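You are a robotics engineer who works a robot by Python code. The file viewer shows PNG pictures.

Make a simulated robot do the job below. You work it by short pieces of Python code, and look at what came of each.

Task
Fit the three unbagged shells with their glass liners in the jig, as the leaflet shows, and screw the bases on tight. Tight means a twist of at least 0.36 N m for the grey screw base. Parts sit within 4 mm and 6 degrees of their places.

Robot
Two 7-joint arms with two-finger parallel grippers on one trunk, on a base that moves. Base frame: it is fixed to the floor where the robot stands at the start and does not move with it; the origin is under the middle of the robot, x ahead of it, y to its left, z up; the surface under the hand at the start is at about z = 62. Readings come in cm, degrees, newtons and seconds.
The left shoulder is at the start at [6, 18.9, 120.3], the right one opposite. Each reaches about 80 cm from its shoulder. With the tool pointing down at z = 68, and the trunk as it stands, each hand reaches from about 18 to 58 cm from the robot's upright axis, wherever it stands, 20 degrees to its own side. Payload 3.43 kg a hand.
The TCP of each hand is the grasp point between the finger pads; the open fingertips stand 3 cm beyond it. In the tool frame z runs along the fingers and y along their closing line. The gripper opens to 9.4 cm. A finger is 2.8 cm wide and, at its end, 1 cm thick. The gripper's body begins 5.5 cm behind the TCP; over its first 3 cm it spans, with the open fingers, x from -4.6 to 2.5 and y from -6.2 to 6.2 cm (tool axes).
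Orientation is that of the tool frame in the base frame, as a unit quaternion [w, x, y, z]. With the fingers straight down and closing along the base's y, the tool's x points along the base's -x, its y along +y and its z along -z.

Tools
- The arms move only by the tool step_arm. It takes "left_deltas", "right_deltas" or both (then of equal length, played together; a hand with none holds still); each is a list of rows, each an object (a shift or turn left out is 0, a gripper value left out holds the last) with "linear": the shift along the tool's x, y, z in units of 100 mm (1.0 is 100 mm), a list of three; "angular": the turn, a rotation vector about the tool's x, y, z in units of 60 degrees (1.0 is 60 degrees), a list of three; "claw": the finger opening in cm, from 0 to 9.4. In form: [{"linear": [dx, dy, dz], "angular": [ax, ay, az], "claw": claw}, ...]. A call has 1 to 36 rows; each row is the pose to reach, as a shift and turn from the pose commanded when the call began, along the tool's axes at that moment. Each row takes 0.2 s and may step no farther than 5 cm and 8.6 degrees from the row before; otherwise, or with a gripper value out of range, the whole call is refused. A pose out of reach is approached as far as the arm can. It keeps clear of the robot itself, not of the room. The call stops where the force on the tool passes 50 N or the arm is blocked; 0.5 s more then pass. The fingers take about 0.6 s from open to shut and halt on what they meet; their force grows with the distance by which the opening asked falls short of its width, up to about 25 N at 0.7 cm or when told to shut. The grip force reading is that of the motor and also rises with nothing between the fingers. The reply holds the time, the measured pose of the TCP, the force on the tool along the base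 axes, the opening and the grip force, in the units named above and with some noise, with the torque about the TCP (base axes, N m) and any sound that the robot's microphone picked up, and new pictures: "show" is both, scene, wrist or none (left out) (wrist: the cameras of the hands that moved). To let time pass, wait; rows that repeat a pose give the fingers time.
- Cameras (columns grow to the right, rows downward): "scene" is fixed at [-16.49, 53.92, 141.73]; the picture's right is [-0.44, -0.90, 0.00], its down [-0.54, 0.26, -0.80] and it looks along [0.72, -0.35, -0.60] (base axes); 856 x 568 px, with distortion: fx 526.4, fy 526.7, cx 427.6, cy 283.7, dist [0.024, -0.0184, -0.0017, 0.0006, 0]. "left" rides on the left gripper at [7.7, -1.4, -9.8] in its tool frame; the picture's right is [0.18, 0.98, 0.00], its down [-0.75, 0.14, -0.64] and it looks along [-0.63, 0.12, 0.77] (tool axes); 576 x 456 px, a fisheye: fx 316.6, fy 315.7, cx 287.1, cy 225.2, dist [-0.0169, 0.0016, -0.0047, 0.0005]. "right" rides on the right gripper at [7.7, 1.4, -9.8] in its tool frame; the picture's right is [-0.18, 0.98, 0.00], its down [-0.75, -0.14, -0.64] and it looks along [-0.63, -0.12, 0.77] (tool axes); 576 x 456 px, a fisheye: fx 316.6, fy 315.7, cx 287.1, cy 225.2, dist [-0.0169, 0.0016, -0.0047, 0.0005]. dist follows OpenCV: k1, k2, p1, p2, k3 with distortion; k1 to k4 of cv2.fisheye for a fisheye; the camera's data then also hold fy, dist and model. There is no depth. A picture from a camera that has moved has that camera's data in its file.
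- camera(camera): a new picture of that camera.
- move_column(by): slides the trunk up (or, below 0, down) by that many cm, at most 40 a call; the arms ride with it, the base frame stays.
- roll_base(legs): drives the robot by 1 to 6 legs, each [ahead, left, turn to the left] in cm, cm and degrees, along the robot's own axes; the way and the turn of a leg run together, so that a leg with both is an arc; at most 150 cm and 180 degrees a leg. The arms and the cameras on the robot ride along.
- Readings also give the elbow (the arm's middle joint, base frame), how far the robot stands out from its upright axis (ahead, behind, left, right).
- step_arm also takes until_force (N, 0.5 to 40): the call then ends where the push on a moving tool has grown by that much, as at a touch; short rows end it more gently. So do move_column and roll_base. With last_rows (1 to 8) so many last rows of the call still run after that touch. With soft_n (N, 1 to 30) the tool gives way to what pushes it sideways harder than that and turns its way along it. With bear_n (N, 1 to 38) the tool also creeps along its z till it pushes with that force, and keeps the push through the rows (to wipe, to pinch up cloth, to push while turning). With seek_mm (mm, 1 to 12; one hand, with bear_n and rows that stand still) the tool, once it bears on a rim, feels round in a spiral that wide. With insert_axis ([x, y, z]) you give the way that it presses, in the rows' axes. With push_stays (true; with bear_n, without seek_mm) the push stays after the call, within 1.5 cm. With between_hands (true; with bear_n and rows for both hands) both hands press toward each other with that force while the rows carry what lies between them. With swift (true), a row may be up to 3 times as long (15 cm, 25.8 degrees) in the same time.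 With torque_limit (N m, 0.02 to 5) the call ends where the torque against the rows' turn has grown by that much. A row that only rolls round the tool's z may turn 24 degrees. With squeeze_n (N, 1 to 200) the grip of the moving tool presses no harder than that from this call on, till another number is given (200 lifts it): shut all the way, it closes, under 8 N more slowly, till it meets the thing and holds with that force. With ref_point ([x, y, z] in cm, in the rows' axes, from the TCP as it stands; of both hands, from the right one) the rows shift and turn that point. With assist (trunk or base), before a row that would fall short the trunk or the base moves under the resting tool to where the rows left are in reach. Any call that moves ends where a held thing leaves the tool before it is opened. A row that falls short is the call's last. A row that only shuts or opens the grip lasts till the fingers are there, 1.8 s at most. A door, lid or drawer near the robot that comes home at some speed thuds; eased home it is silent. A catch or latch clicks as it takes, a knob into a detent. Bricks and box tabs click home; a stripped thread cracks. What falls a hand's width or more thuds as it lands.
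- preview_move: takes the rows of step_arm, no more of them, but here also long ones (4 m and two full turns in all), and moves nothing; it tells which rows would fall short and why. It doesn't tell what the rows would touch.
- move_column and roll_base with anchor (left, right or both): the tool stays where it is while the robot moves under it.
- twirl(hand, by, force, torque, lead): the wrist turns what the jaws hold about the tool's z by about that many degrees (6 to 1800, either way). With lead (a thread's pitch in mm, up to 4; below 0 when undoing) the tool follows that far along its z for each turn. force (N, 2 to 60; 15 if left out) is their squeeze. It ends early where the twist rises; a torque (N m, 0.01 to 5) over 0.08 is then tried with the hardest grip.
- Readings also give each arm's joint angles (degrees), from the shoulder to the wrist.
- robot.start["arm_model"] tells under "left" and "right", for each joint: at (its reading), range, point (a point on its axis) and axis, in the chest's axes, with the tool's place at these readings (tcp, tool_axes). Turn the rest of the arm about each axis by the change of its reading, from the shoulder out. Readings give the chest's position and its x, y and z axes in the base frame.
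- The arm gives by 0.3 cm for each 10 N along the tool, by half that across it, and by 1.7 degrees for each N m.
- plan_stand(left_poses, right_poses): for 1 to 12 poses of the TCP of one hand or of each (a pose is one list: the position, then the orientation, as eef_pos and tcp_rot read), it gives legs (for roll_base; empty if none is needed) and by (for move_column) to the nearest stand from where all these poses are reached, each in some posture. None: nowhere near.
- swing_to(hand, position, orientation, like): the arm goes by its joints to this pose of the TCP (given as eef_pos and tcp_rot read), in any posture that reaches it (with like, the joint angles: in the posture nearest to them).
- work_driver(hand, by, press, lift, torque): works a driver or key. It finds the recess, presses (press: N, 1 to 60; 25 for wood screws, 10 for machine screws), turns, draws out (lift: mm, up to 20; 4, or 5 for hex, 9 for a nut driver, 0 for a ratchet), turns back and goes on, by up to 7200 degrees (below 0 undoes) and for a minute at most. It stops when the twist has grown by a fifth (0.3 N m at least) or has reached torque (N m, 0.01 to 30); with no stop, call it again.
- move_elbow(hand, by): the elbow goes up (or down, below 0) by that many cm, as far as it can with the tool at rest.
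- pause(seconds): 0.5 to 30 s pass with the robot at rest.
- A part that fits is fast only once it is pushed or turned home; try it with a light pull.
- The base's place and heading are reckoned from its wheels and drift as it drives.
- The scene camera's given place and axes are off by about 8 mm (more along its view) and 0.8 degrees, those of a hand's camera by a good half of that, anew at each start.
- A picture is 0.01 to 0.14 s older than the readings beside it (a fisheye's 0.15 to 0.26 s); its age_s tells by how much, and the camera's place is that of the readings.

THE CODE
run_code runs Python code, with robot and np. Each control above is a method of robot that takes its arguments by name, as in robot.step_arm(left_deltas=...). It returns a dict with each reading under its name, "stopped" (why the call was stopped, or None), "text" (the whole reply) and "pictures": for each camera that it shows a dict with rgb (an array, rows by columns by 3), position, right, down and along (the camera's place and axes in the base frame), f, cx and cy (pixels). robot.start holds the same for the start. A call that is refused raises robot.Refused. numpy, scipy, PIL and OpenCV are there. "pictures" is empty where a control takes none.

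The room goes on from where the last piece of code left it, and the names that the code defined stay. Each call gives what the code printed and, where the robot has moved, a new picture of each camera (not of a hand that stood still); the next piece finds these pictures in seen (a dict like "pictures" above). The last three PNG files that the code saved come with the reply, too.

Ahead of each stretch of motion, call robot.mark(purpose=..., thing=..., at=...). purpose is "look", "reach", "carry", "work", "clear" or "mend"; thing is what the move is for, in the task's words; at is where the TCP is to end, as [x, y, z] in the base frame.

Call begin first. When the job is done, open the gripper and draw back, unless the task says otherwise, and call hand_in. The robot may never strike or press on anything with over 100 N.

Request:
begin()

```text
The code runs in /workdir/runs/start0.
clock: 0.0
left_eef_pos: [42.14, 30.83, 100.81]
left_tcp_rot: [-0.001, 0.0, 1.0, 0.0]
left_wrist_force: [0.2, -0.2, 0.2]
left_torque: [0.01, 0.0, -0.02]
left_width: 9.4
left_grasp_force: 0.1
left_joint angles: [18.4, 23.8, 25.6, 98.7, 0.0, 31.9, -18.4]
left_elbow: [25.57, 25.19, 142.46]
right_eef_pos: [37.9, -35.23, 107.2]
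right_tcp_rot: [-0.001, 0.0, 1.0, 0.0]
right_wrist_force: [-0.9, -0.2, -0.2]
right_torque: [0.01, -0.01, 0.03]
right_width: 9.39
right_grasp_force: 0.0
right_joint angles: [27.3, 17.4, 15.5, 109.0, 0.0, 38.0, -27.3]
right_elbow: [20.39, -26.1, 147.1]
trunk travel left (down, up): [-77.5, 21.5]
robot x, y, heading: [0.15, 0.06, -0.1]
stands out: [47.3, 23.0, 37.0, 41.4]
chest position: [0.19, 0.04, 120.26]
chest axes: [[1.0, 0.0, -0.0015], [0.0, 1.0, 0.0001], [0.0015, -0.0001, 1.0]]
at 0 s; pictures: scene, right, left
```

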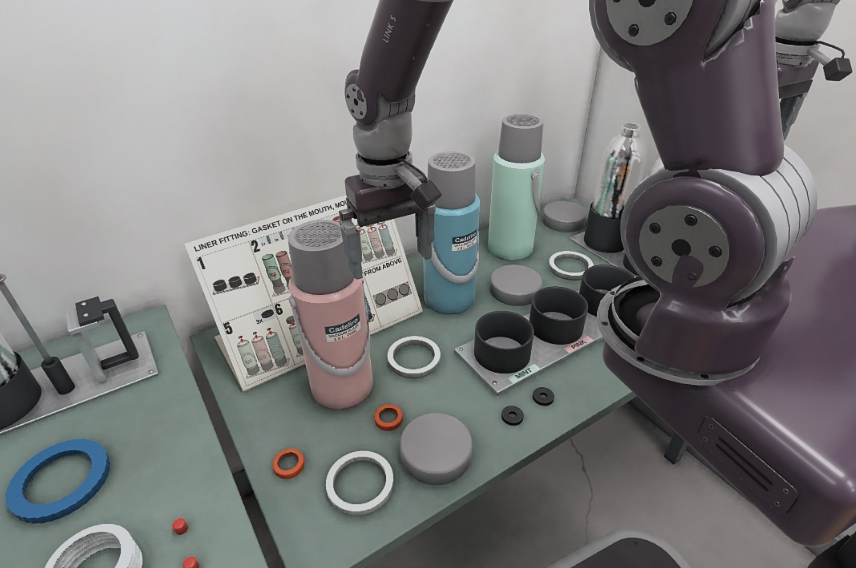

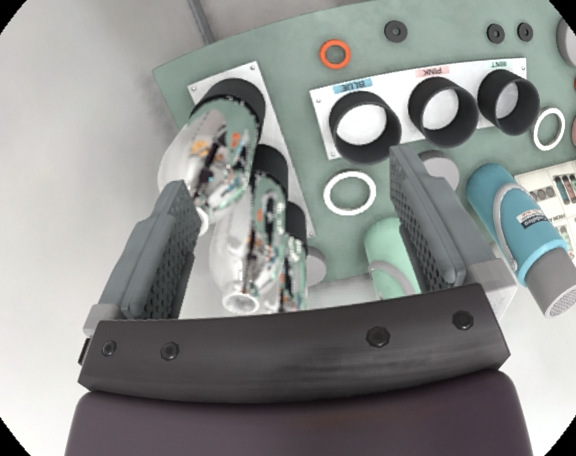

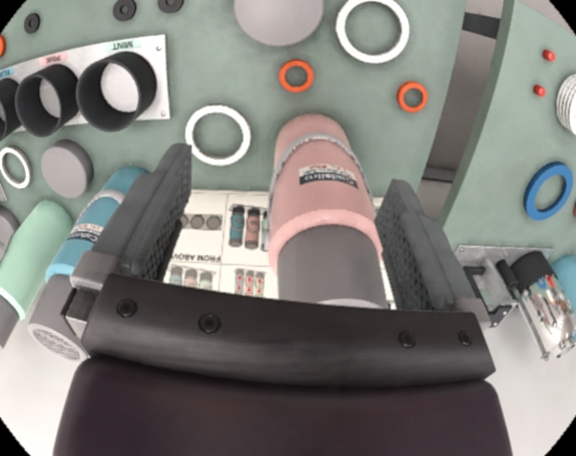

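```python
import numpy as np, cv2, json
from PIL import Image
P=robot.start['pictures']
print(robot.start.keys())
for k,v in P.items():
    print(k,{a:(b if a!='rgb' else b.shape) for a,b in v.items()})
def save(name,rgb,box=None,s=2):
    im=Image.fromarray(np.asarray(rgb).astype(np.uint8))
    if box: im=im.crop(box)
    im=im.resize((int(im.width*s),int(im.height*s)),Image.LANCZOS); im.save(name)
save('a.png',P['scene']['rgb'],(175,185,435,400),5)
save('b.png',P['scene']['rgb'],(250,100,700,540),2.5)
save('c.png',P['right']['rgb'],None,2)
print(robot.start['arm_model'])
```

```text
dict_keys(['stopped', 'text', 'clock', 'left_eef_pos', 'left_tcp_rot', 'left_wrist_force', 'left_torque', 'left_width', 'left_grasp_force', 'left_joint angles', 'left_elbow', 'right_eef_pos', 'right_tcp_rot', 'right_wrist_force', 'right_torque', 'right_width', 'right_grasp_force', 'right_joint angles', 'right_elbow', 'trunk travel left (down, up)', 'robot x, y, heading', 'stands out', 'chest position', 'chest axes', 'pictures', 'arm_model'])
scene {'position': array([-16.49,  53.92, 141.73]), 'right': array([-0.4354, -0.9002,  0.    ]), 'down': array([-0.5419,  0.2621, -0.7985]), 'along': array([ 0.7189, -0.3477, -0.602 ]), 'f': 526.4, 'cx': 427.6, 'cy': 283.7, 'fy': 526.7, 'dist': array([ 0.024 , -0.0184, -0.0017,  0.0006,  0.    ]), 'model': 'radial', 'age_s': 0.125, 'rgb': (568, 856, 3)}
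right {'position': array([ 30.29, -33.82, 116.89]), 'right': array([1.829e-01, 9.831e-01, 9.000e-04]), 'down': array([ 0.7543, -0.1409,  0.6412]), 'along': array([ 0.6306, -0.1165, -0.7673]), 'f': 316.6, 'cx': 287.1, 'cy': 225.2, 'fy': 315.7, 'dist': array([-0.0169,  0.0016, -0.0047,  0.0005]), 'model': 'fisheye', 'age_s': 0.247, 'rgb': (456, 576, 3)}
left {'position': array([ 34.43,  29.34, 110.64]), 'right': array([-1.839e-01,  9.829e-01, -1.000e-04]), 'down': array([0.753 , 0.1408, 0.6428]), 'along': array([ 0.6318,  0.1182, -0.7661]), 'f': 316.6, 'cx': 287.1, 'cy': 225.2, 'fy': 315.7, 'dist': array([-0.0169,  0.0016, -0.0047,  0.0005]), 'model': 'fisheye', 'age_s': 0.243, 'rgb': (456, 576, 3)}
{'left': {'at': [18.36, 23.8, 25.63, 98.67, 0.02, 31.87, -18.38], 'range': [[-129.0, 129.0], [-18.0, 155.0], [-26.0, 95.0], [2.0, 147.0], [-164.0, 164.0], [-115.0, 55.0], [-172.0, 172.0]], 'point': [[5.83, 18.89, -9.95], [5.82, 18.9, 0.05], [11.88, 20.91, 14.58], [25.45, 25.42, 22.29], [32.6, 27.79, 16.79], [41.84, 30.85, 1.18], [41.86, 30.85, -5.82]], 'axis': [[-0.0015, 0.0001, 1.0], [-0.315, 0.9491, -0.0006], [-0.315, 0.9491, -0.0006], [-0.315, 0.9491, -0.0006], [-0.5027, -0.1663, 0.8483], [-0.3153, 0.949, -0.0008], [-0.0019, 0.0002, 1.0]], 'slides': [False, False, False, False, False, False, False], 'tcp': [41.88, 30.85, -19.32], 'tool_axes': [[-1.0, 0.0001, -0.0019], [0.0001, 1.0, -0.0002], [0.0019, -0.0002, -1.0]]}, 'right': {'at': [27.26, 17.36, 15.54, 109.05, 0.01, 38.03, -27.27], 'range': [[-129.0, 129.0], [-18.0, 155.0], [-26.0, 95.0], [2.0, 147.0], [-164.0, 164.0], [-115.0, 55.0], [-172.0, 172.0]], 'point': [[5.83, -18.87, -9.95], [5.82, -18.87, 0.05], [10.01, -21.04, 15.21], [20.24, -26.32, 26.67], [27.42, -30.02, 22.01], [37.52, -35.21, 7.54], [37.53, -35.21, 0.54]],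 'axis': [[0.0015, -0.0001, -1.0], [0.458, 0.8889, 0.0006], [0.458, 0.8889, 0.0006], [0.458, 0.8889, 0.0006], [0.5491, -0.2824, -0.7866], [0.4582, 0.8889, 0.0007], [0.0019, -0.0001, -1.0]], 'slides': [False, False, False, False, False, False, False], 'tcp': [37.56, -35.21, -12.96], 'tool_axes': [[-1.0, 0.0, -0.0019], [0.0, 1.0, -0.0001], [0.0019, -0.0001, -1.0]]}}
at 0 s; pictures: a.png, b.png, c.png
```

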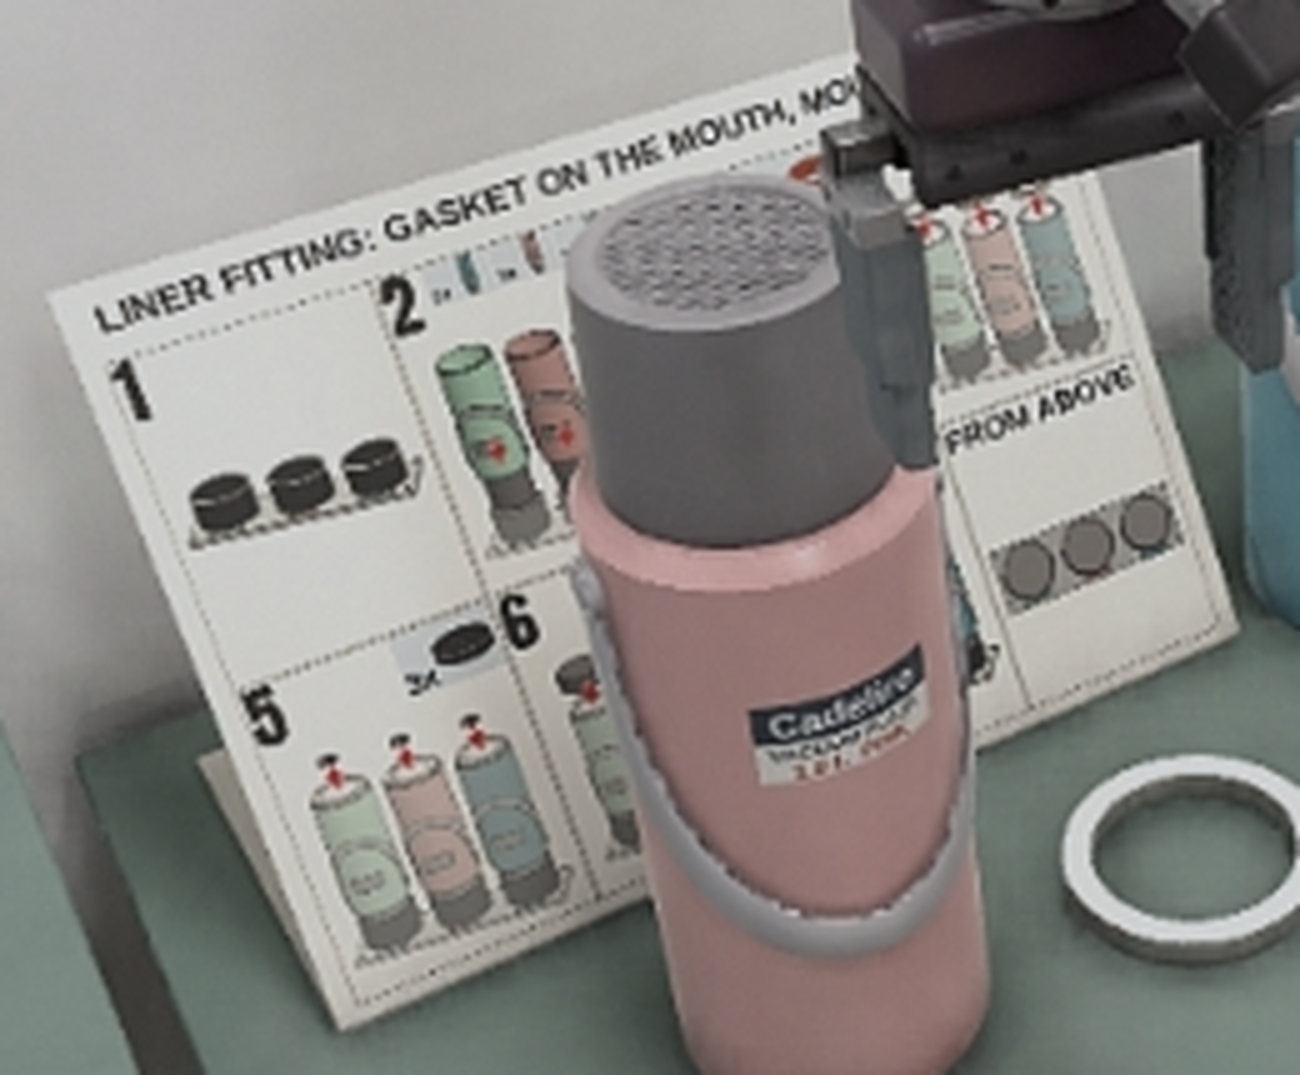

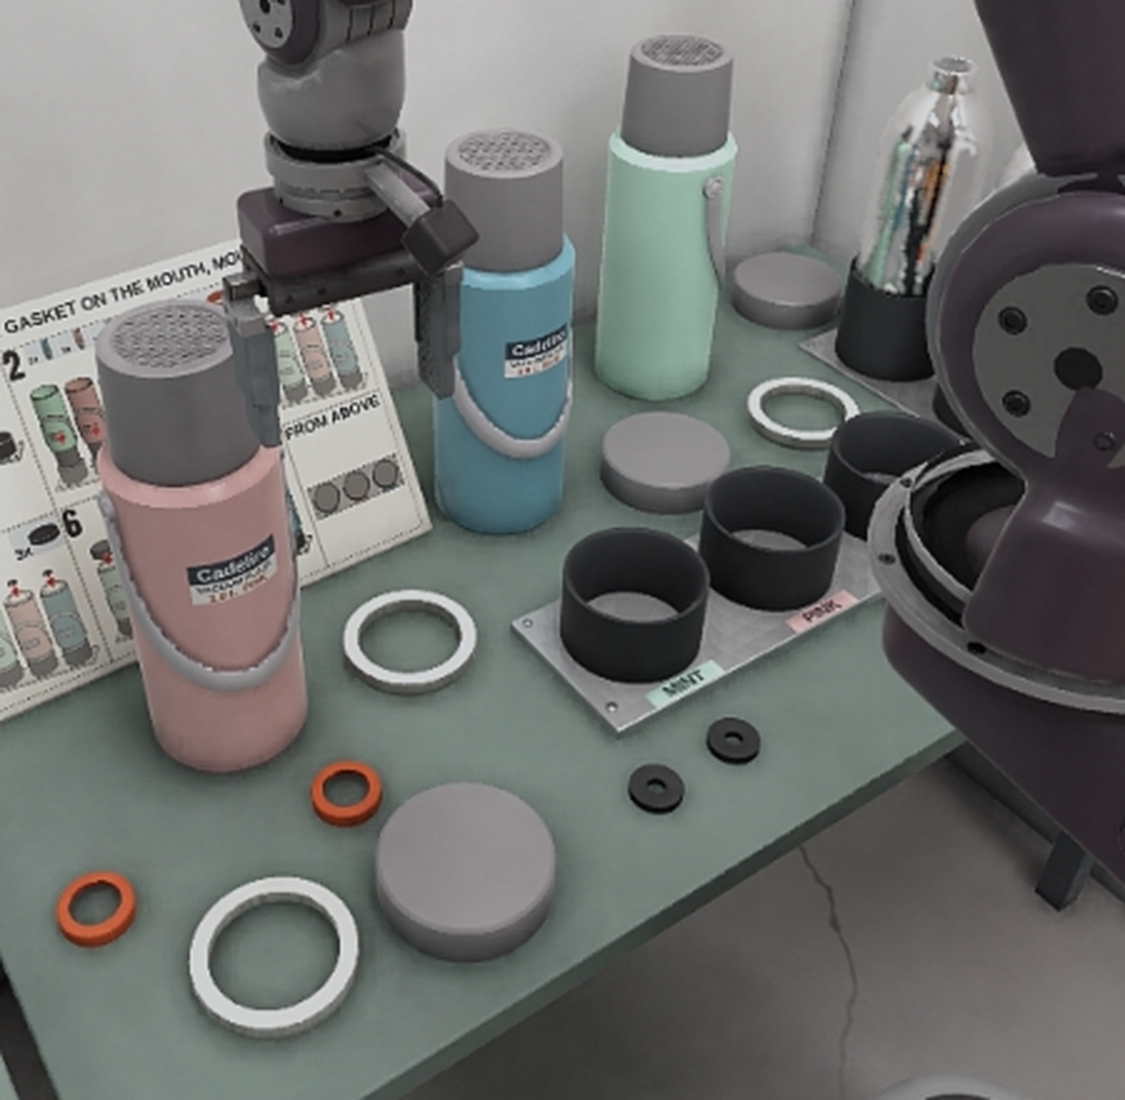

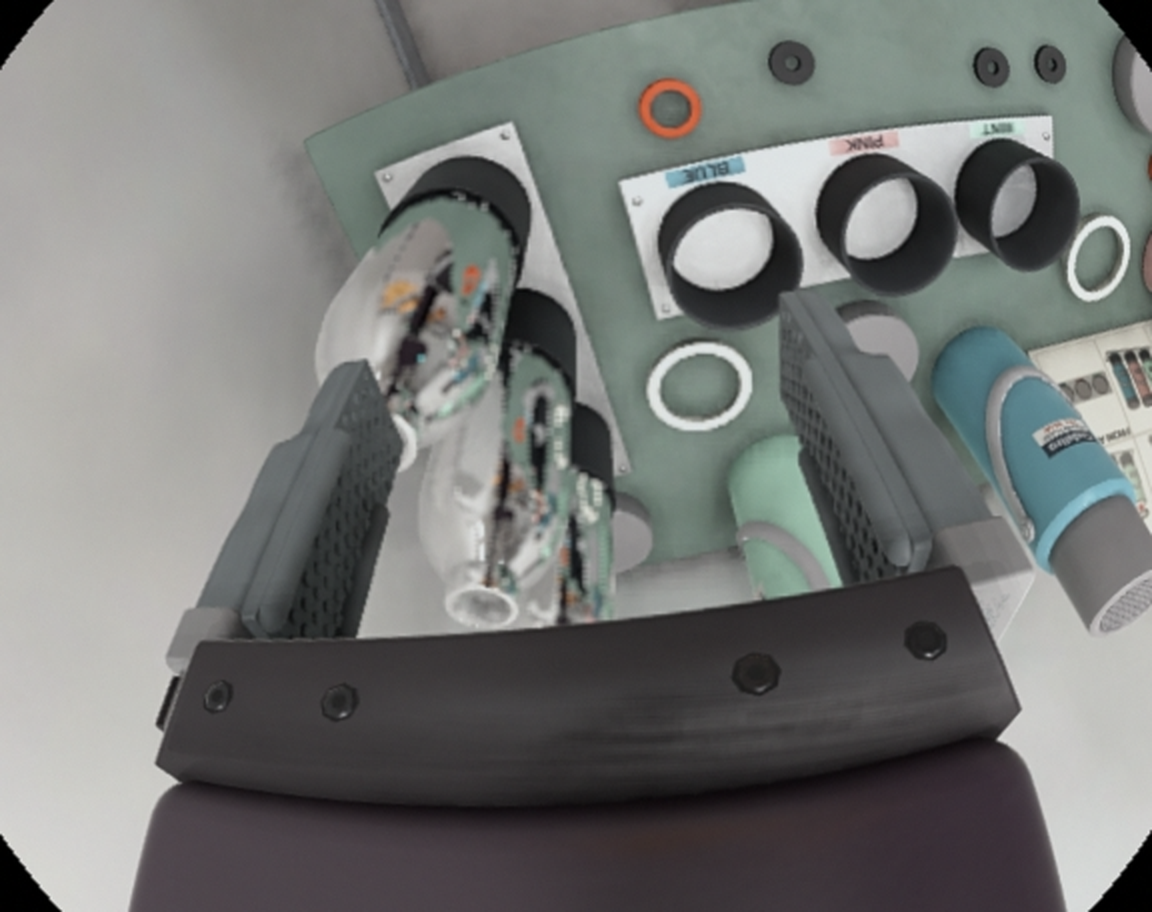

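```python
from scipy.spatial.transform import Rotation as Rot
def Kmat(p): return np.array([[p['f'],0,p['cx']],[0,p['fy'],p['cy']],[0,0,1.]])
def Rcam(p): return np.array([p['right'],p['down'],p['along']],float)
def ray(p,uv):
    uv=np.array(uv,float).reshape(-1,1,2)
    if p['model']=='fisheye': n=cv2.fisheye.undistortPoints(uv,Kmat(p),np.array(p['dist'],float))
    else: n=cv2.undistortPoints(uv,Kmat(p),np.array(p['dist'],float))
    n=n.reshape(-1,2); d=np.c_[n,np.ones(len(n))]@Rcam(p)
    return d/np.linalg.norm(d,axis=1,keepdims=True)
def onz(p,uv,z):
    d=ray(p,uv); o=np.array(p['position']); t=(z-o[2])/d[:,2]
    return (o+d*t[:,None]).squeeze()
def proj(p,X):
    X=np.array(X,float).reshape(-1,3); c=(X-p['position'])@Rcam(p).T
    if p['model']=='fisheye':
        r=np.hypot(c[:,0],c[:,1]); th=np.arctan2(r,c[:,2]); k=p['dist']
        td=th*(1+k[0]*th**2+k[1]*th**4+k[2]*th**6+k[3]*th**8); s=td/np.maximum(r,1e-9)
        return np.c_[p['f']*c[:,0]*s+p['cx'],p['fy']*c[:,1]*s+p['cy']].squeeze()
    u,_=cv2.projectPoints(c,np.zeros(3),np.zeros(3),Kmat(p),np.array(p['dist'],float)); return u.reshape(-1,2).squeeze()
def tri(obs):
    A=np.zeros((3,3));b=np.zeros(3)
    for p,uv in obs:
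        d=ray(p,uv)[0];M=np.eye(3)-np.outer(d,d);A+=M;b+=M@p['position']
    X=np.linalg.solve(A,b)
    return X,[np.round(proj(p,X)-uv,1) for p,uv in obs]
def avg(cam,n=6):
    ps=[robot.camera(camera=cam)['pictures'][cam] for i in range(n)]
    p=dict(ps[-1]);p['rgb']=np.mean([q['rgb'].astype(float) for q in ps],0).round().astype(np.uint8);return p
S0=avg('scene');L0=avg('left');R0=avg('right')
def grid(name,rgb,box,s,step=20):
    im=Image.fromarray(rgb).crop(box); im=im.resize((int(im.width*s),int(im.height*s)),Image.BICUBIC); a=np.array(im).copy()
    for x in range((box[0]//step+1)*step,box[2],step):
        X=int((x+.5-box[0])*s); cv2.line(a,(X,0),(X,8),(255,255,0),1); cv2.putText(a,str(x),(X-12,20),0,0.4,(255,255,0),1)
    for y in range((box[1]//step+1)*step,box[3],step):
        Y=int((y+.5-box[1])*s); cv2.line(a,(0,Y),(8,Y),(255,255,0),1); cv2.putText(a,str(y),(10,Y+4),0,0.4,(255,255,0),1)
    Image.fromarray(a).save(name)
save('a.png',np.rot90(L0['rgb'],2),None,2.4)
save('b.png',np.rot90(L0['rgb'],2),(160,140,420,290),5)
save('c.png',np.rot90(R0['rgb'],2),(0,160,200,460),4)
for n,o in dict(ringM=[(S0,(414,356)),(L0,(218,135)),(R0,(549,129))],ringL=[(S0,(359.5,482)),(L0,(372.5,29))],g1=[(S0,(388.5,416)),(L0,(296,76))],g2=[(S0,(288.5,462)),(L0,(413,97))],
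  ringR=[(S0,(571,264)),(L0,(14,167)),(R0,(350,193))],p1=[(S0,(512,414)),(L0,(171,1)),(R0,(525,32))],p2=[(S0,(543,395)),(L0,(124,9)),(R0,(496,33))]).items():
    print(n,tri(o))
```

```text
ringM (array([56.53273957, 22.04358407, 63.24450044]), [array([-1.1, -2.2]), array([ 0.4, -0.3]), array([-0.9, -1.8])])
ringL (array([34.69592867, 42.26945024, 61.18374198]), [array([-1.5, -0.4]), array([-1.2, -1.2])])
g1 (array([45.04365193, 32.58843431, 61.59653686]), [array([-0.9, -0.2]), array([-0.8, -0.7])])
g2 (array([43.66719584, 52.09750306, 61.42286029]), [array([-1.3, -0.7]), array([-0.8, -1.3])])
ringR (array([ 67.92741396, -27.66050142,  63.59323954]), [array([-1.2,  1.3]), array([-1.5,  0.8]), array([-0.2, -0.1])])
p1 (array([34.91190422, 12.03039033, 62.68078845]), [array([-2.9, -1.1]), array([-1.4, -1.2]), array([-0.9, -1.2])])
p2 (array([35.98742199,  4.20997712, 62.85076514]), [array([-2.7, -0.6]), array([-1.5, -1.2]), array([-0.9, -0.8])])
at 0 s; pictures: a.png, b.png, c.png
```

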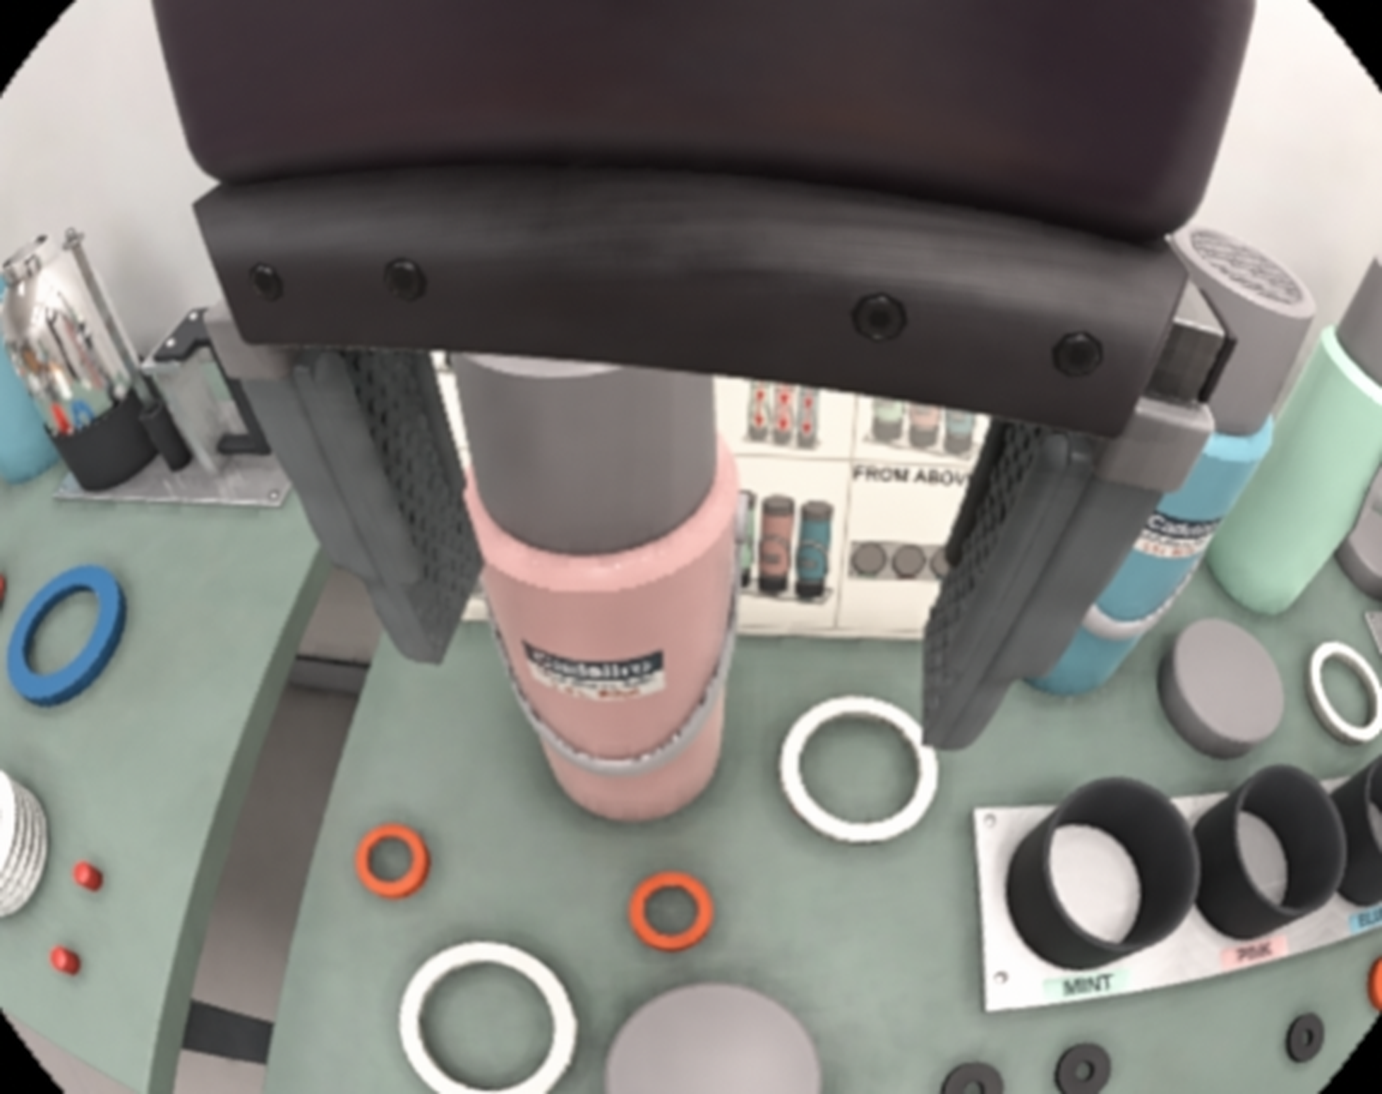

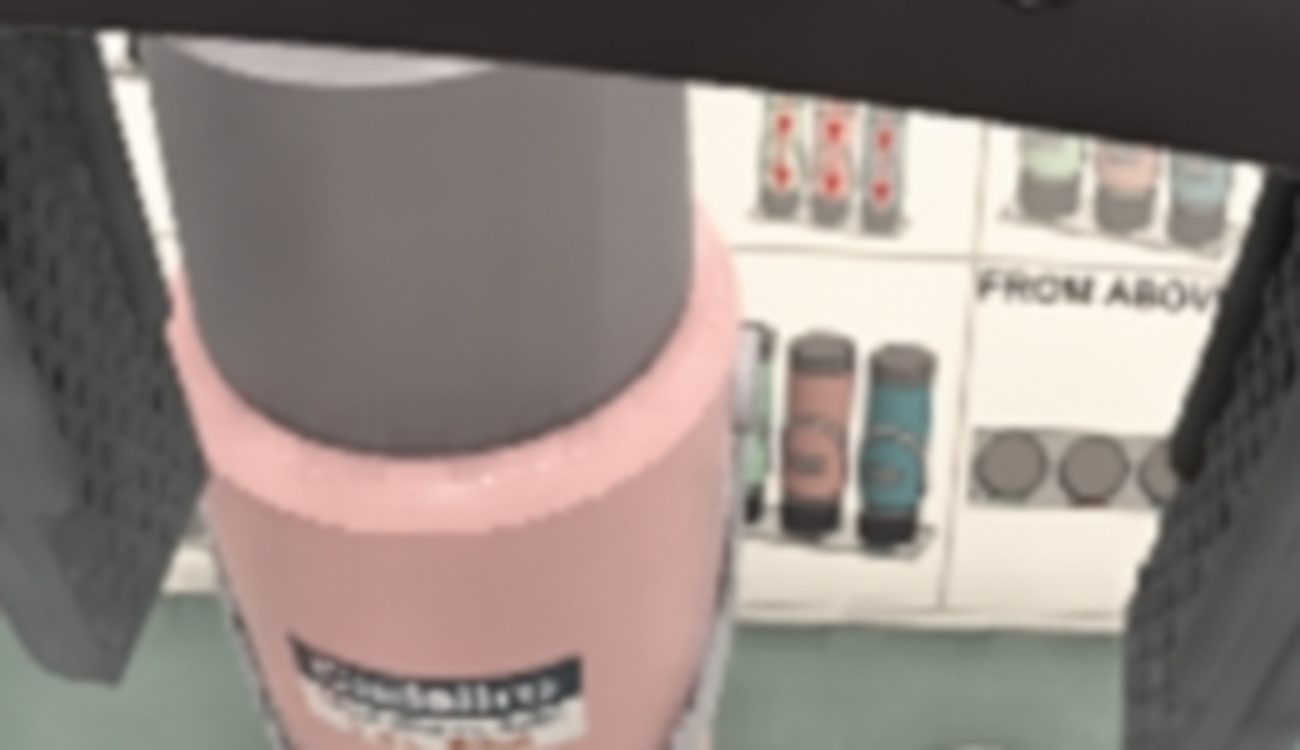

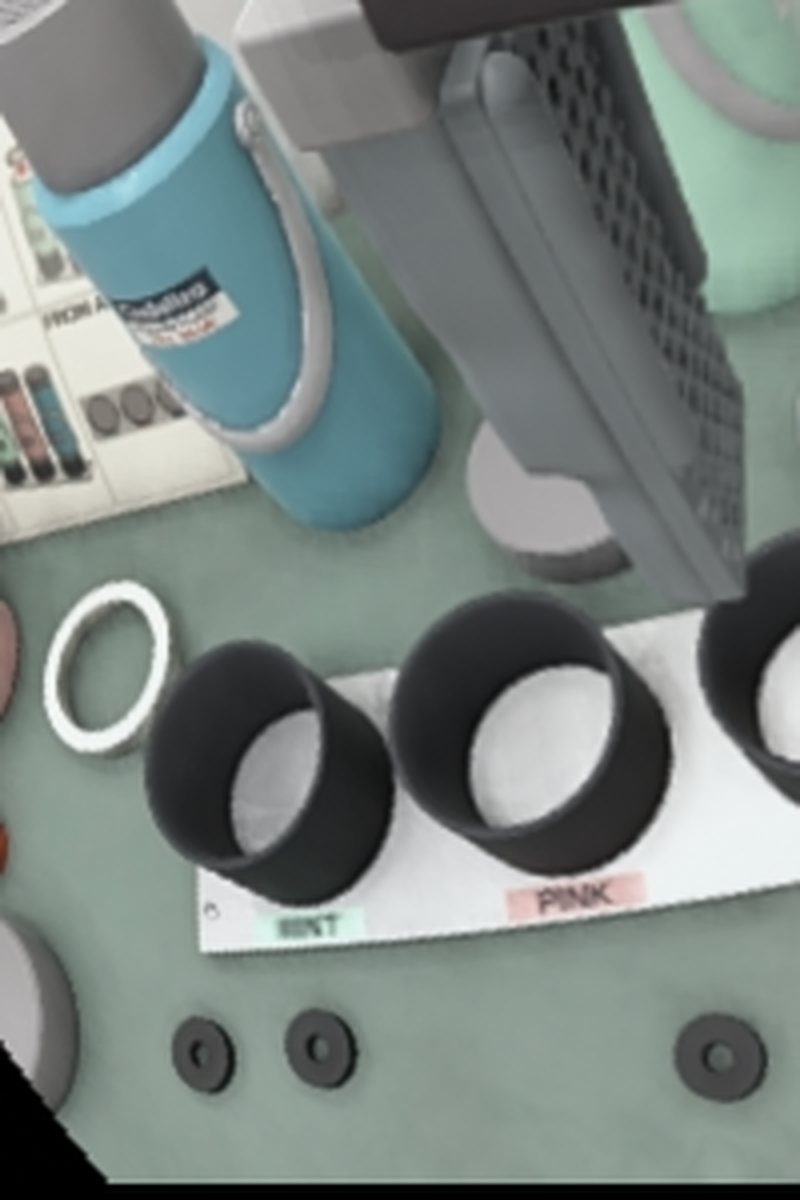

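```python
def ortho(p,z,x0,x1,y0,y1,s=10,name=None,step=5):
    xs=np.arange(x1,x0,-1/s);ys=np.arange(y1,y0,-1/s)
    X,Y=np.meshgrid(xs,ys,indexing='ij');pts=np.stack([X,Y,np.full_like(X,z)],-1).reshape(-1,3)
    uv=proj(p,pts).reshape(X.shape+(2,)).astype(np.float32)
    a=cv2.remap(p['rgb'],uv[...,0],uv[...,1],cv2.INTER_CUBIC)
    if name:
        b=a.copy()
        for x in np.arange(np.ceil(x0/step)*step,x1,step):
            r=int(round((x1-x)*s));cv2.putText(b,'%g'%x,(2,r+4),0,0.45,(255,255,0),1)
            for y in np.arange(np.ceil(y0/step)*step,y1,step):
                c=int(round((y1-y)*s));cv2.drawMarker(b,(c,r),(255,255,0),cv2.MARKER_CROSS,5,1)
        for y in np.arange(np.ceil(y0/step)*step,y1,step):
            c=int(round((y1-y)*s));cv2.putText(b,'%g'%y,(c-10,14),0,0.45,(255,255,0),1)
        Image.fromarray(b).save(name)
    return a
ortho(S0,62.5,20,90,-55,65,11,'a.png');ortho(L0,62.5,20,90,-55,65,11,'b.png');ortho(R0,62.5,20,90,-65,55,11,'c.png');
```

```text
at 0 s; pictures: a.png, b.png, c.png
```

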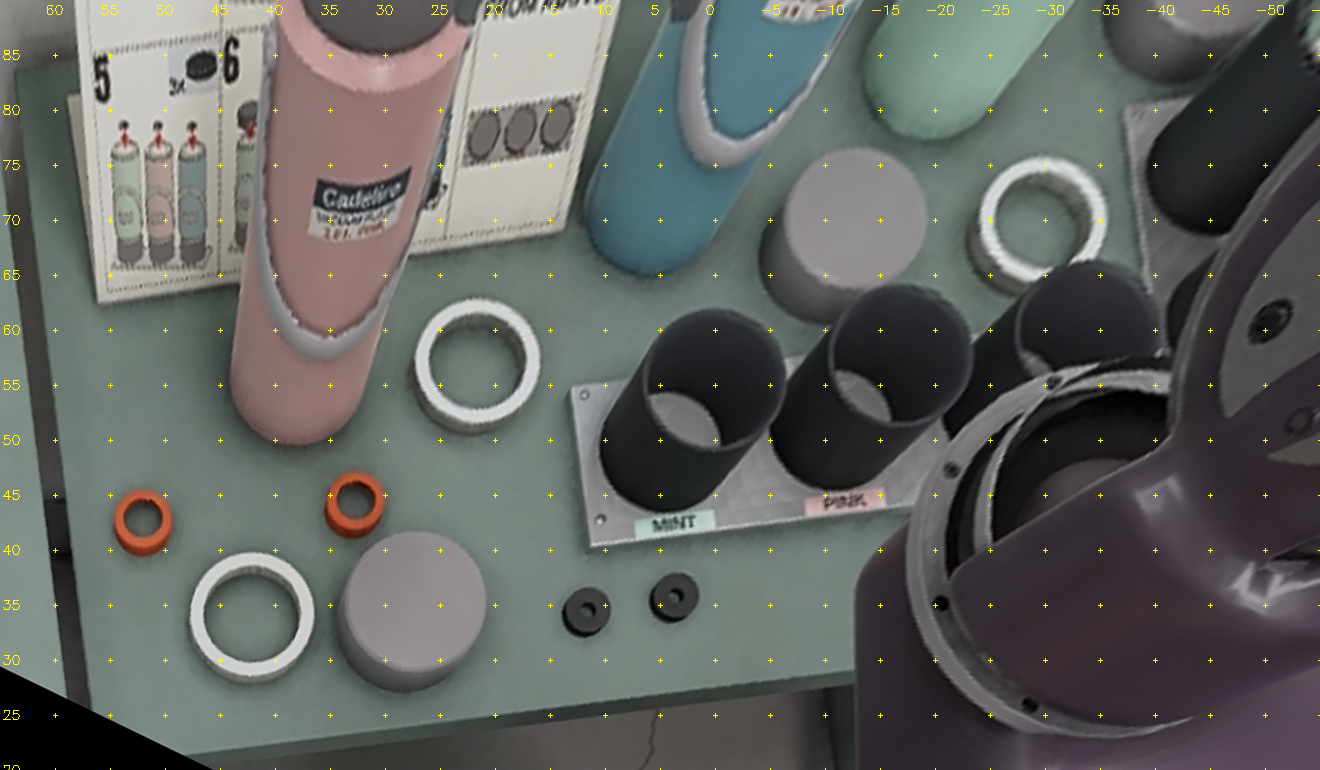

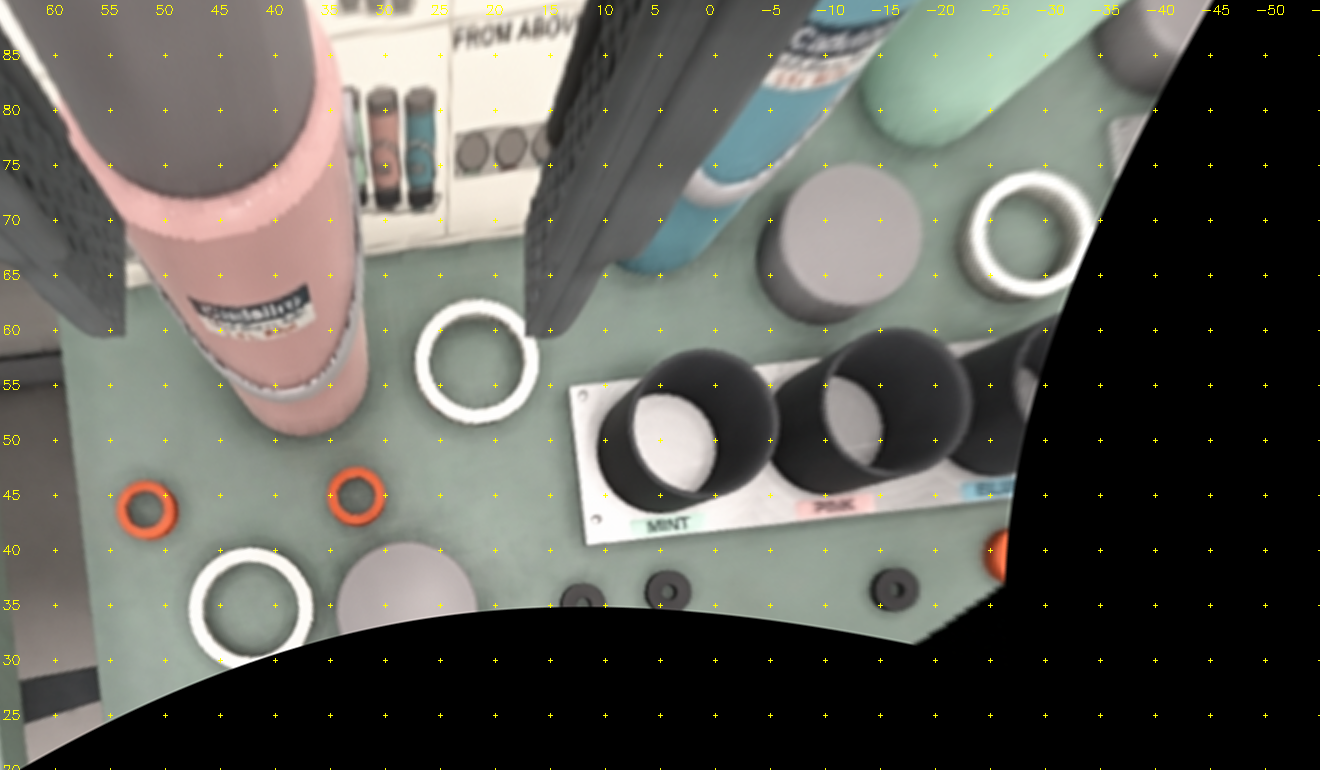

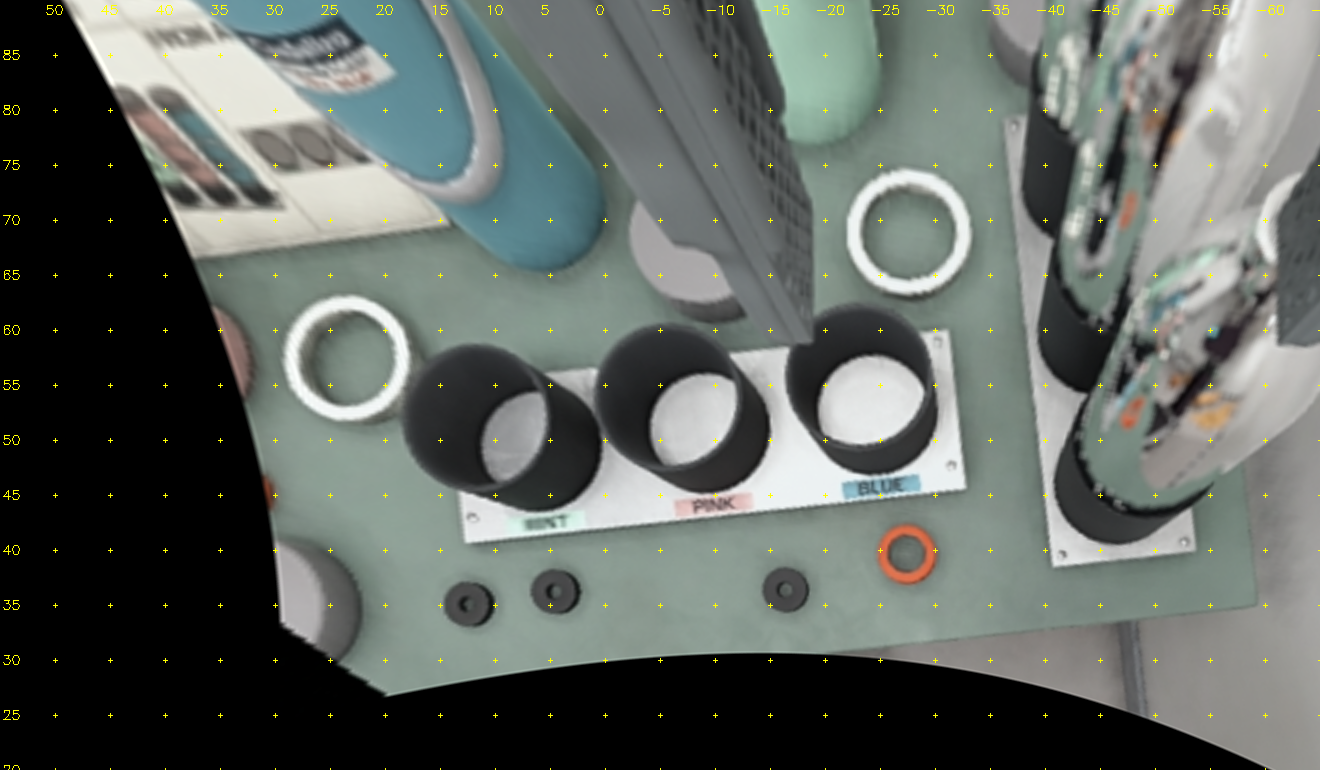

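```python
grid('a.png',S0['rgb'],(410,100,670,330),5,10)
grid('b.png',S0['rgb'],(260,205,480,525),4,10)
grid('c.png',R0['rgb'],(140,30,420,330),4,10)
```

```text
at 0 s; pictures: a.png, b.png, c.png
```

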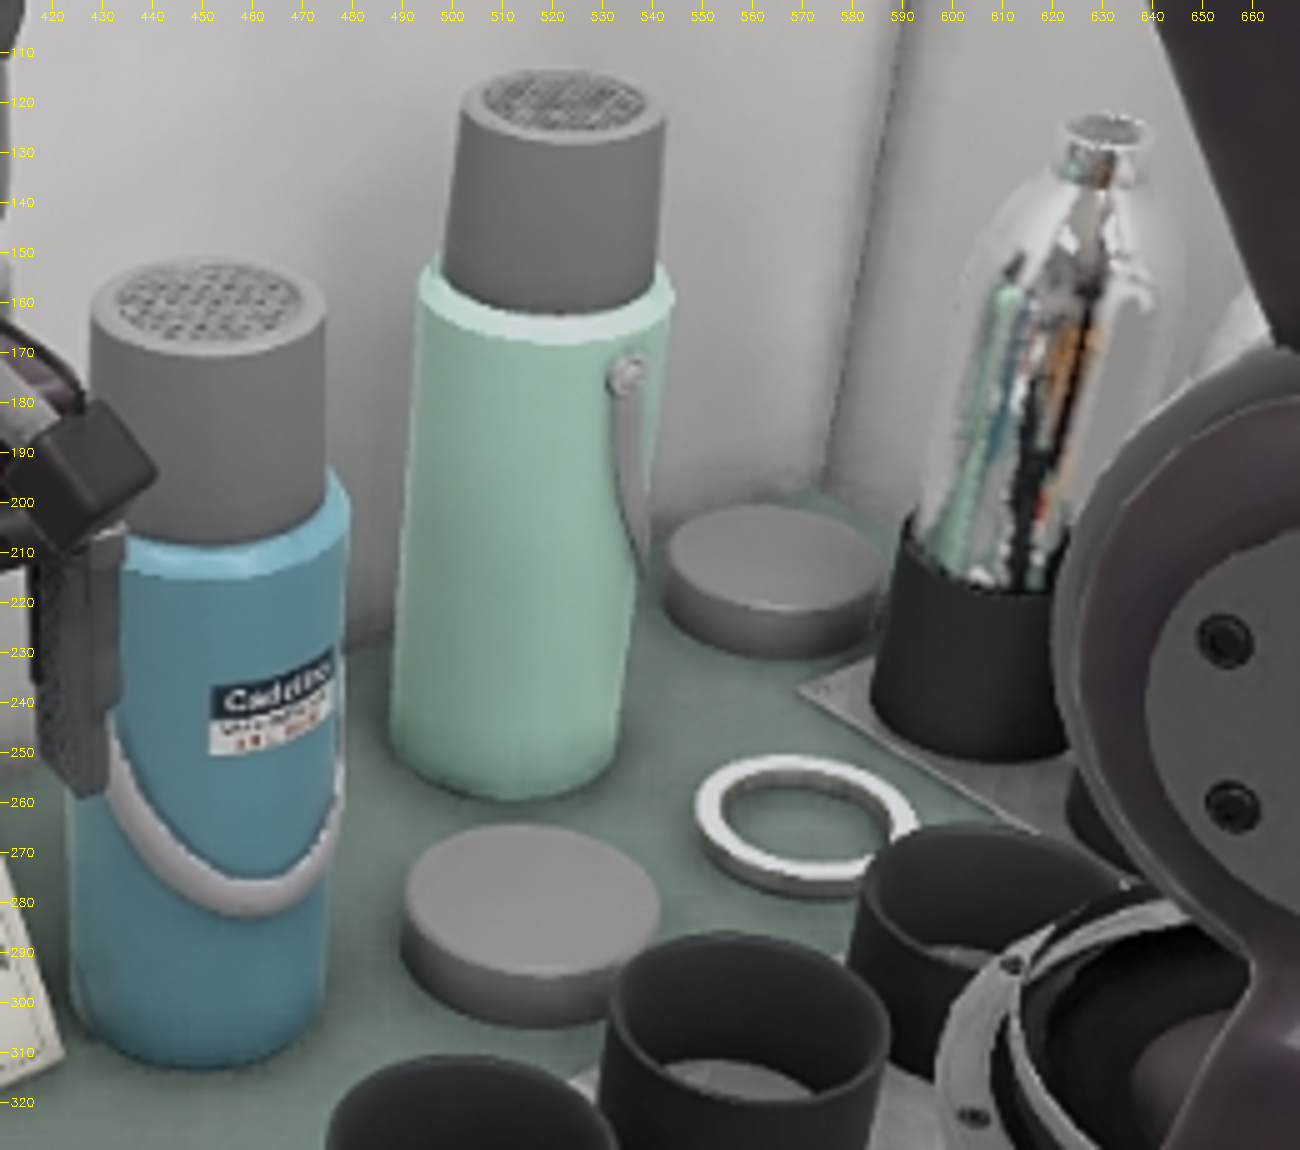

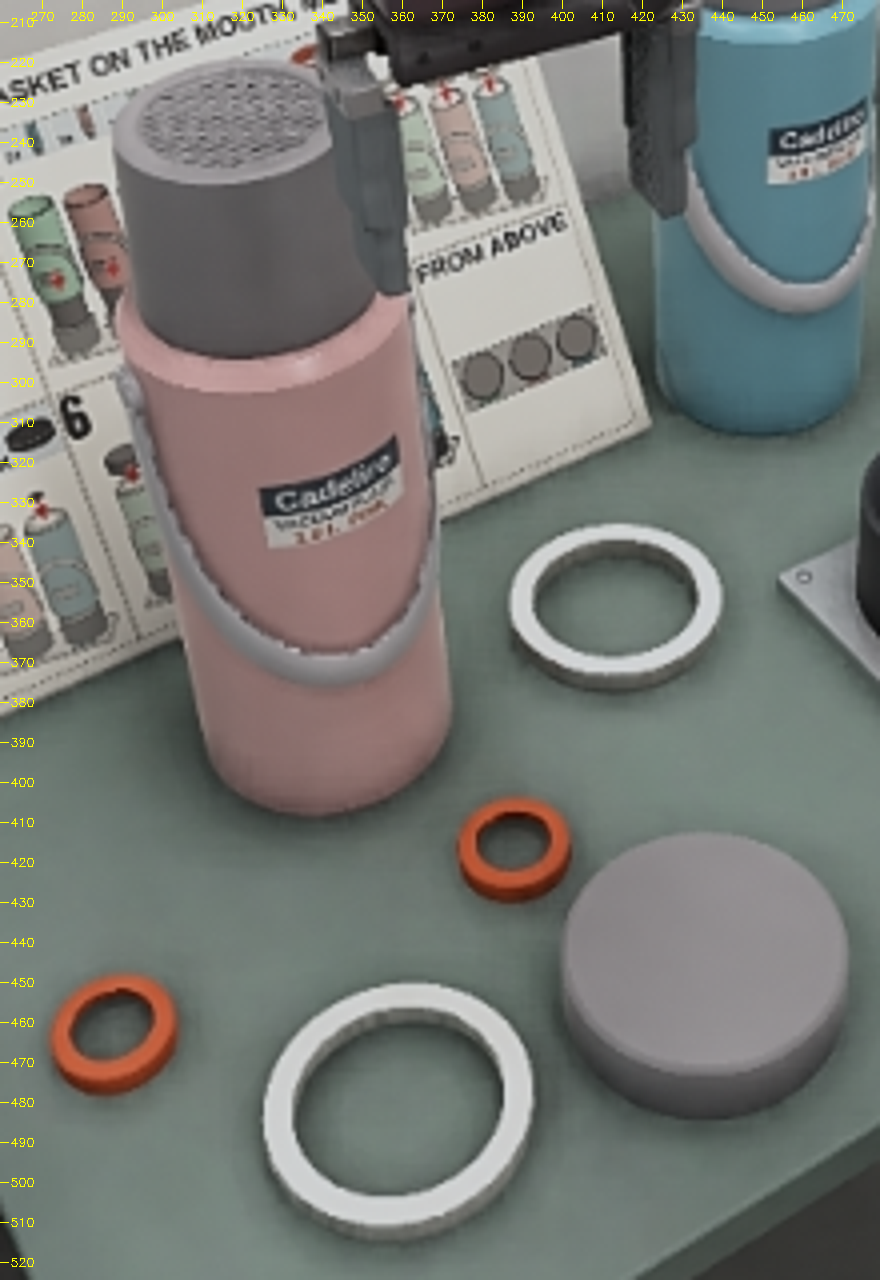

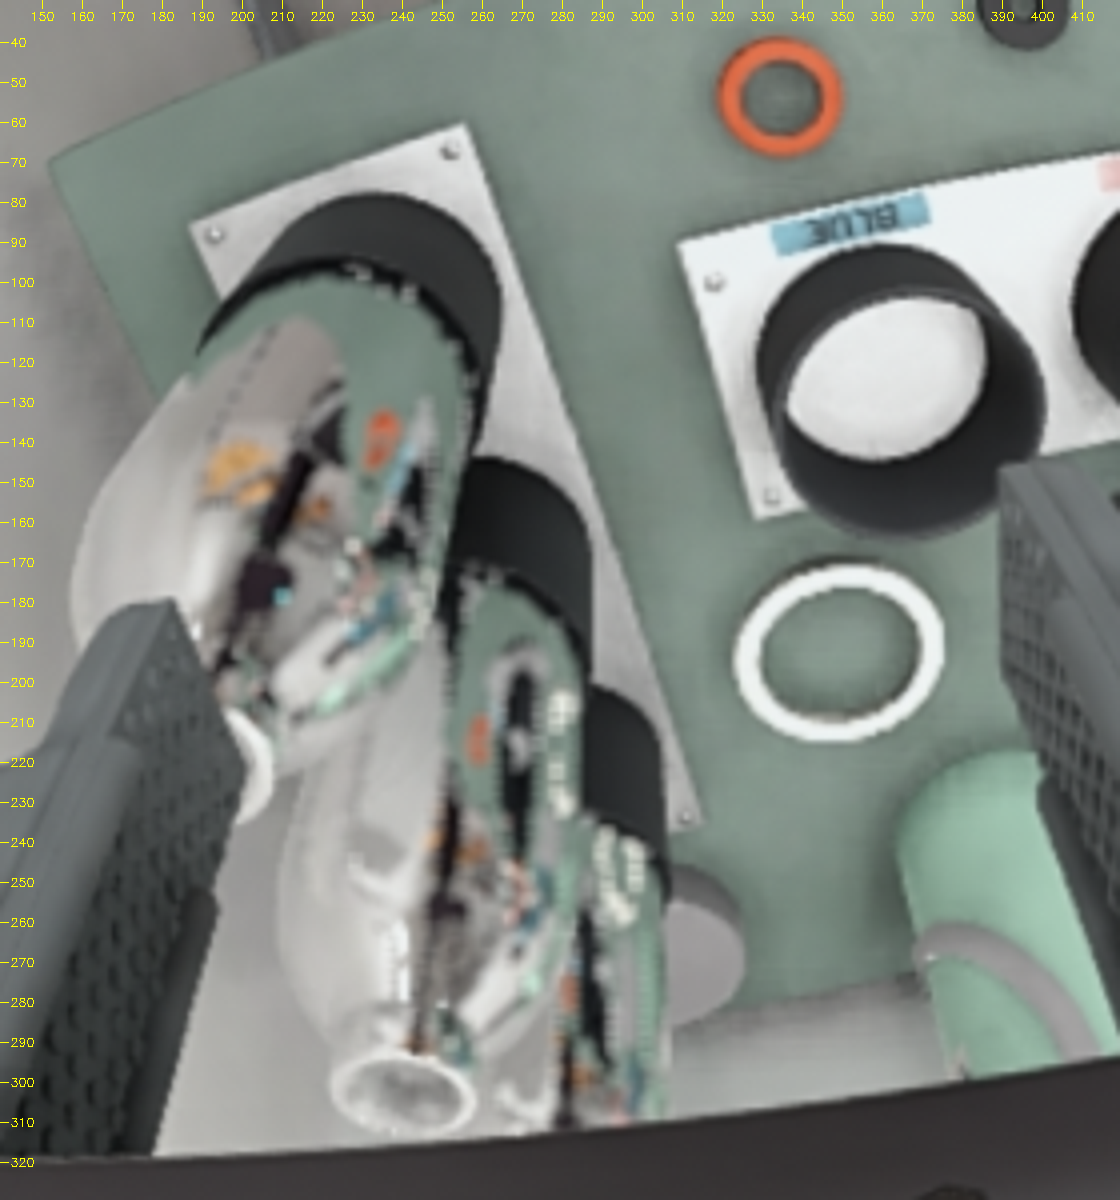

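```python
from scipy.optimize import least_squares
from scipy.ndimage import map_coordinates, gaussian_filter
def circ(c,r,n=72,ang=None):
    a=np.linspace(0,2*np.pi,n,endpoint=False) if ang is None else ang
    return np.c_[c[0]+r*np.cos(a),c[1]+r*np.sin(a),np.full(len(a),c[2])]
def overlay(name,p,curves,box=None,s=3,col=(255,255,0)):
    if box is None: box=(0,0,p['rgb'].shape[1],p['rgb'].shape[0])
    im=Image.fromarray(p['rgb']).crop(box); im=im.resize((int(im.width*s),int(im.height*s)),Image.BICUBIC); a=np.array(im).copy()
    for cv in curves:
        uv=proj(p,cv).reshape(-1,2)
        for u in uv:
            q=((u+.5-box[:2])*s)
            if np.all(np.abs(q)<5000): cv2.circle(a,(int(q[0]),int(q[1])),1,col,-1)
    Image.fromarray(a).save(name)
def adj(p,d):
    q=dict(p);R=Rcam(p); q['position']=np.array(p['position'])+d[:3]@R
    R2=Rot.from_rotvec(np.radians(d[3:6])).as_matrix().T@R
    q['right'],q['down'],q['along']=R2;return q
# manual picks
pts={'jigFL':{'S':proj(S0,[40.4,11.3,62.5]),'L':proj(L0,[40.5,11.7,62.5]),'R':proj(R0,[40.7,12.7,62.5])},
'jigBL':{'S':proj(S0,[54.7,13.2,62.5]),'L':proj(L0,[54.9,13.2,62.5])},
'scrFL':{'S':proj(S0,[42.8,10.4,62.5]),'L':proj(L0,[42.8,10.8,62.5]),'R':proj(R0,[43,12,62.5])},
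'rackBL':{'S':np.array([568.8,237.3]),'L':proj(L0,[78.8,-35.8,62.5]),'R':np.array([314.8,236.3])},
'mint':{'S':proj(S0,[42.45,3.7,62.5]),'L':proj(L0,[42.25,4.4,62.5]),'R':proj(R0,[42.6,5.4,62.5])},
'pink':{'S':proj(S0,[44.45,-11.9,62.5]),'L':proj(L0,[44.2,-10.9,62.5]),'R':proj(R0,[44.25,-9.8,62.5])}}
for k,v in pts.items(): print(k,tri([({'S':S0,'L':L0,'R':R0}[c],u) for c,u in v.items()]))
print('cupM',tri([(S0,proj(S0,[55.6,-0.1,62.5])),(L0,proj(L0,[51.5,0.8,62.5])),(R0,proj(R0,[52.2,11.8,62.5]))]))
print('cupP',tri([(S0,proj(S0,[57.8,-16.9,62.5])),(L0,proj(L0,[53.5,-16.6,62.5])),(R0,proj(R0,[54,-5.6,62.5]))]))
print('baseM',tri([(S0,proj(S0,[70.2,-12.8,62.5])),(L0,proj(L0,[68.7,-12.4,62.5]))]))
print('bluetop',tri([(S0,(451,160)),(L0,(54,344))]))
```

```text
jigFL (array([40.31041938, 11.85008669, 63.21478192]), [array([-1.9, -1.2]), array([-0.6, -0.6]), array([-0.8, -1.3])])
jigBL (array([55.04608582, 13.04702205, 62.1287229 ]), [array([-0.2,  0. ]), array([-0.2, -0.1])])
scrFL (array([42.55129981, 11.03312747, 63.38011415]), [array([-1.7, -1.2]), array([-0.6, -0.6]), array([-0.7, -1.2])])
rackBL (array([ 79.32178594, -36.34360994,  62.66284285]), [array([-0.1,  1.9]), array([-1. ,  1.8]), array([0.2, 0. ])])
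mint (array([42.10324384,  4.57767359, 63.38470872]), [array([-2.2, -0.5]), array([-1.5,  0. ]), array([-0.7, -1.5])])
pink (array([ 43.8317833 , -10.45282262,  63.59364922]), [array([-2.7,  0.1]), array([-1.9, -0.6]), array([-0.9, -0.7])])
cupM (array([48.85511228,  5.22121042, 70.16043448]), [array([-1. , -0.5]), array([-0.7,  0.4]), array([-0.4, -1.3])])
cupP (array([50.54211087, -9.6523166 , 70.18865723]), [array([-1.3,  0.6]), array([-1.5,  0.5]), array([-0.3, -0.6])])
baseM (array([66.45679511, -9.78310088, 65.79137091]), [array([-0.5,  0.6]), array([-0.8,  0.3])])
bluetop (array([70.46209588,  6.22855695, 97.67940402]), [array([2. , 1.5]), array([2. , 3.3])])
at 0 s; pictures: none, as the robot has not moved
```

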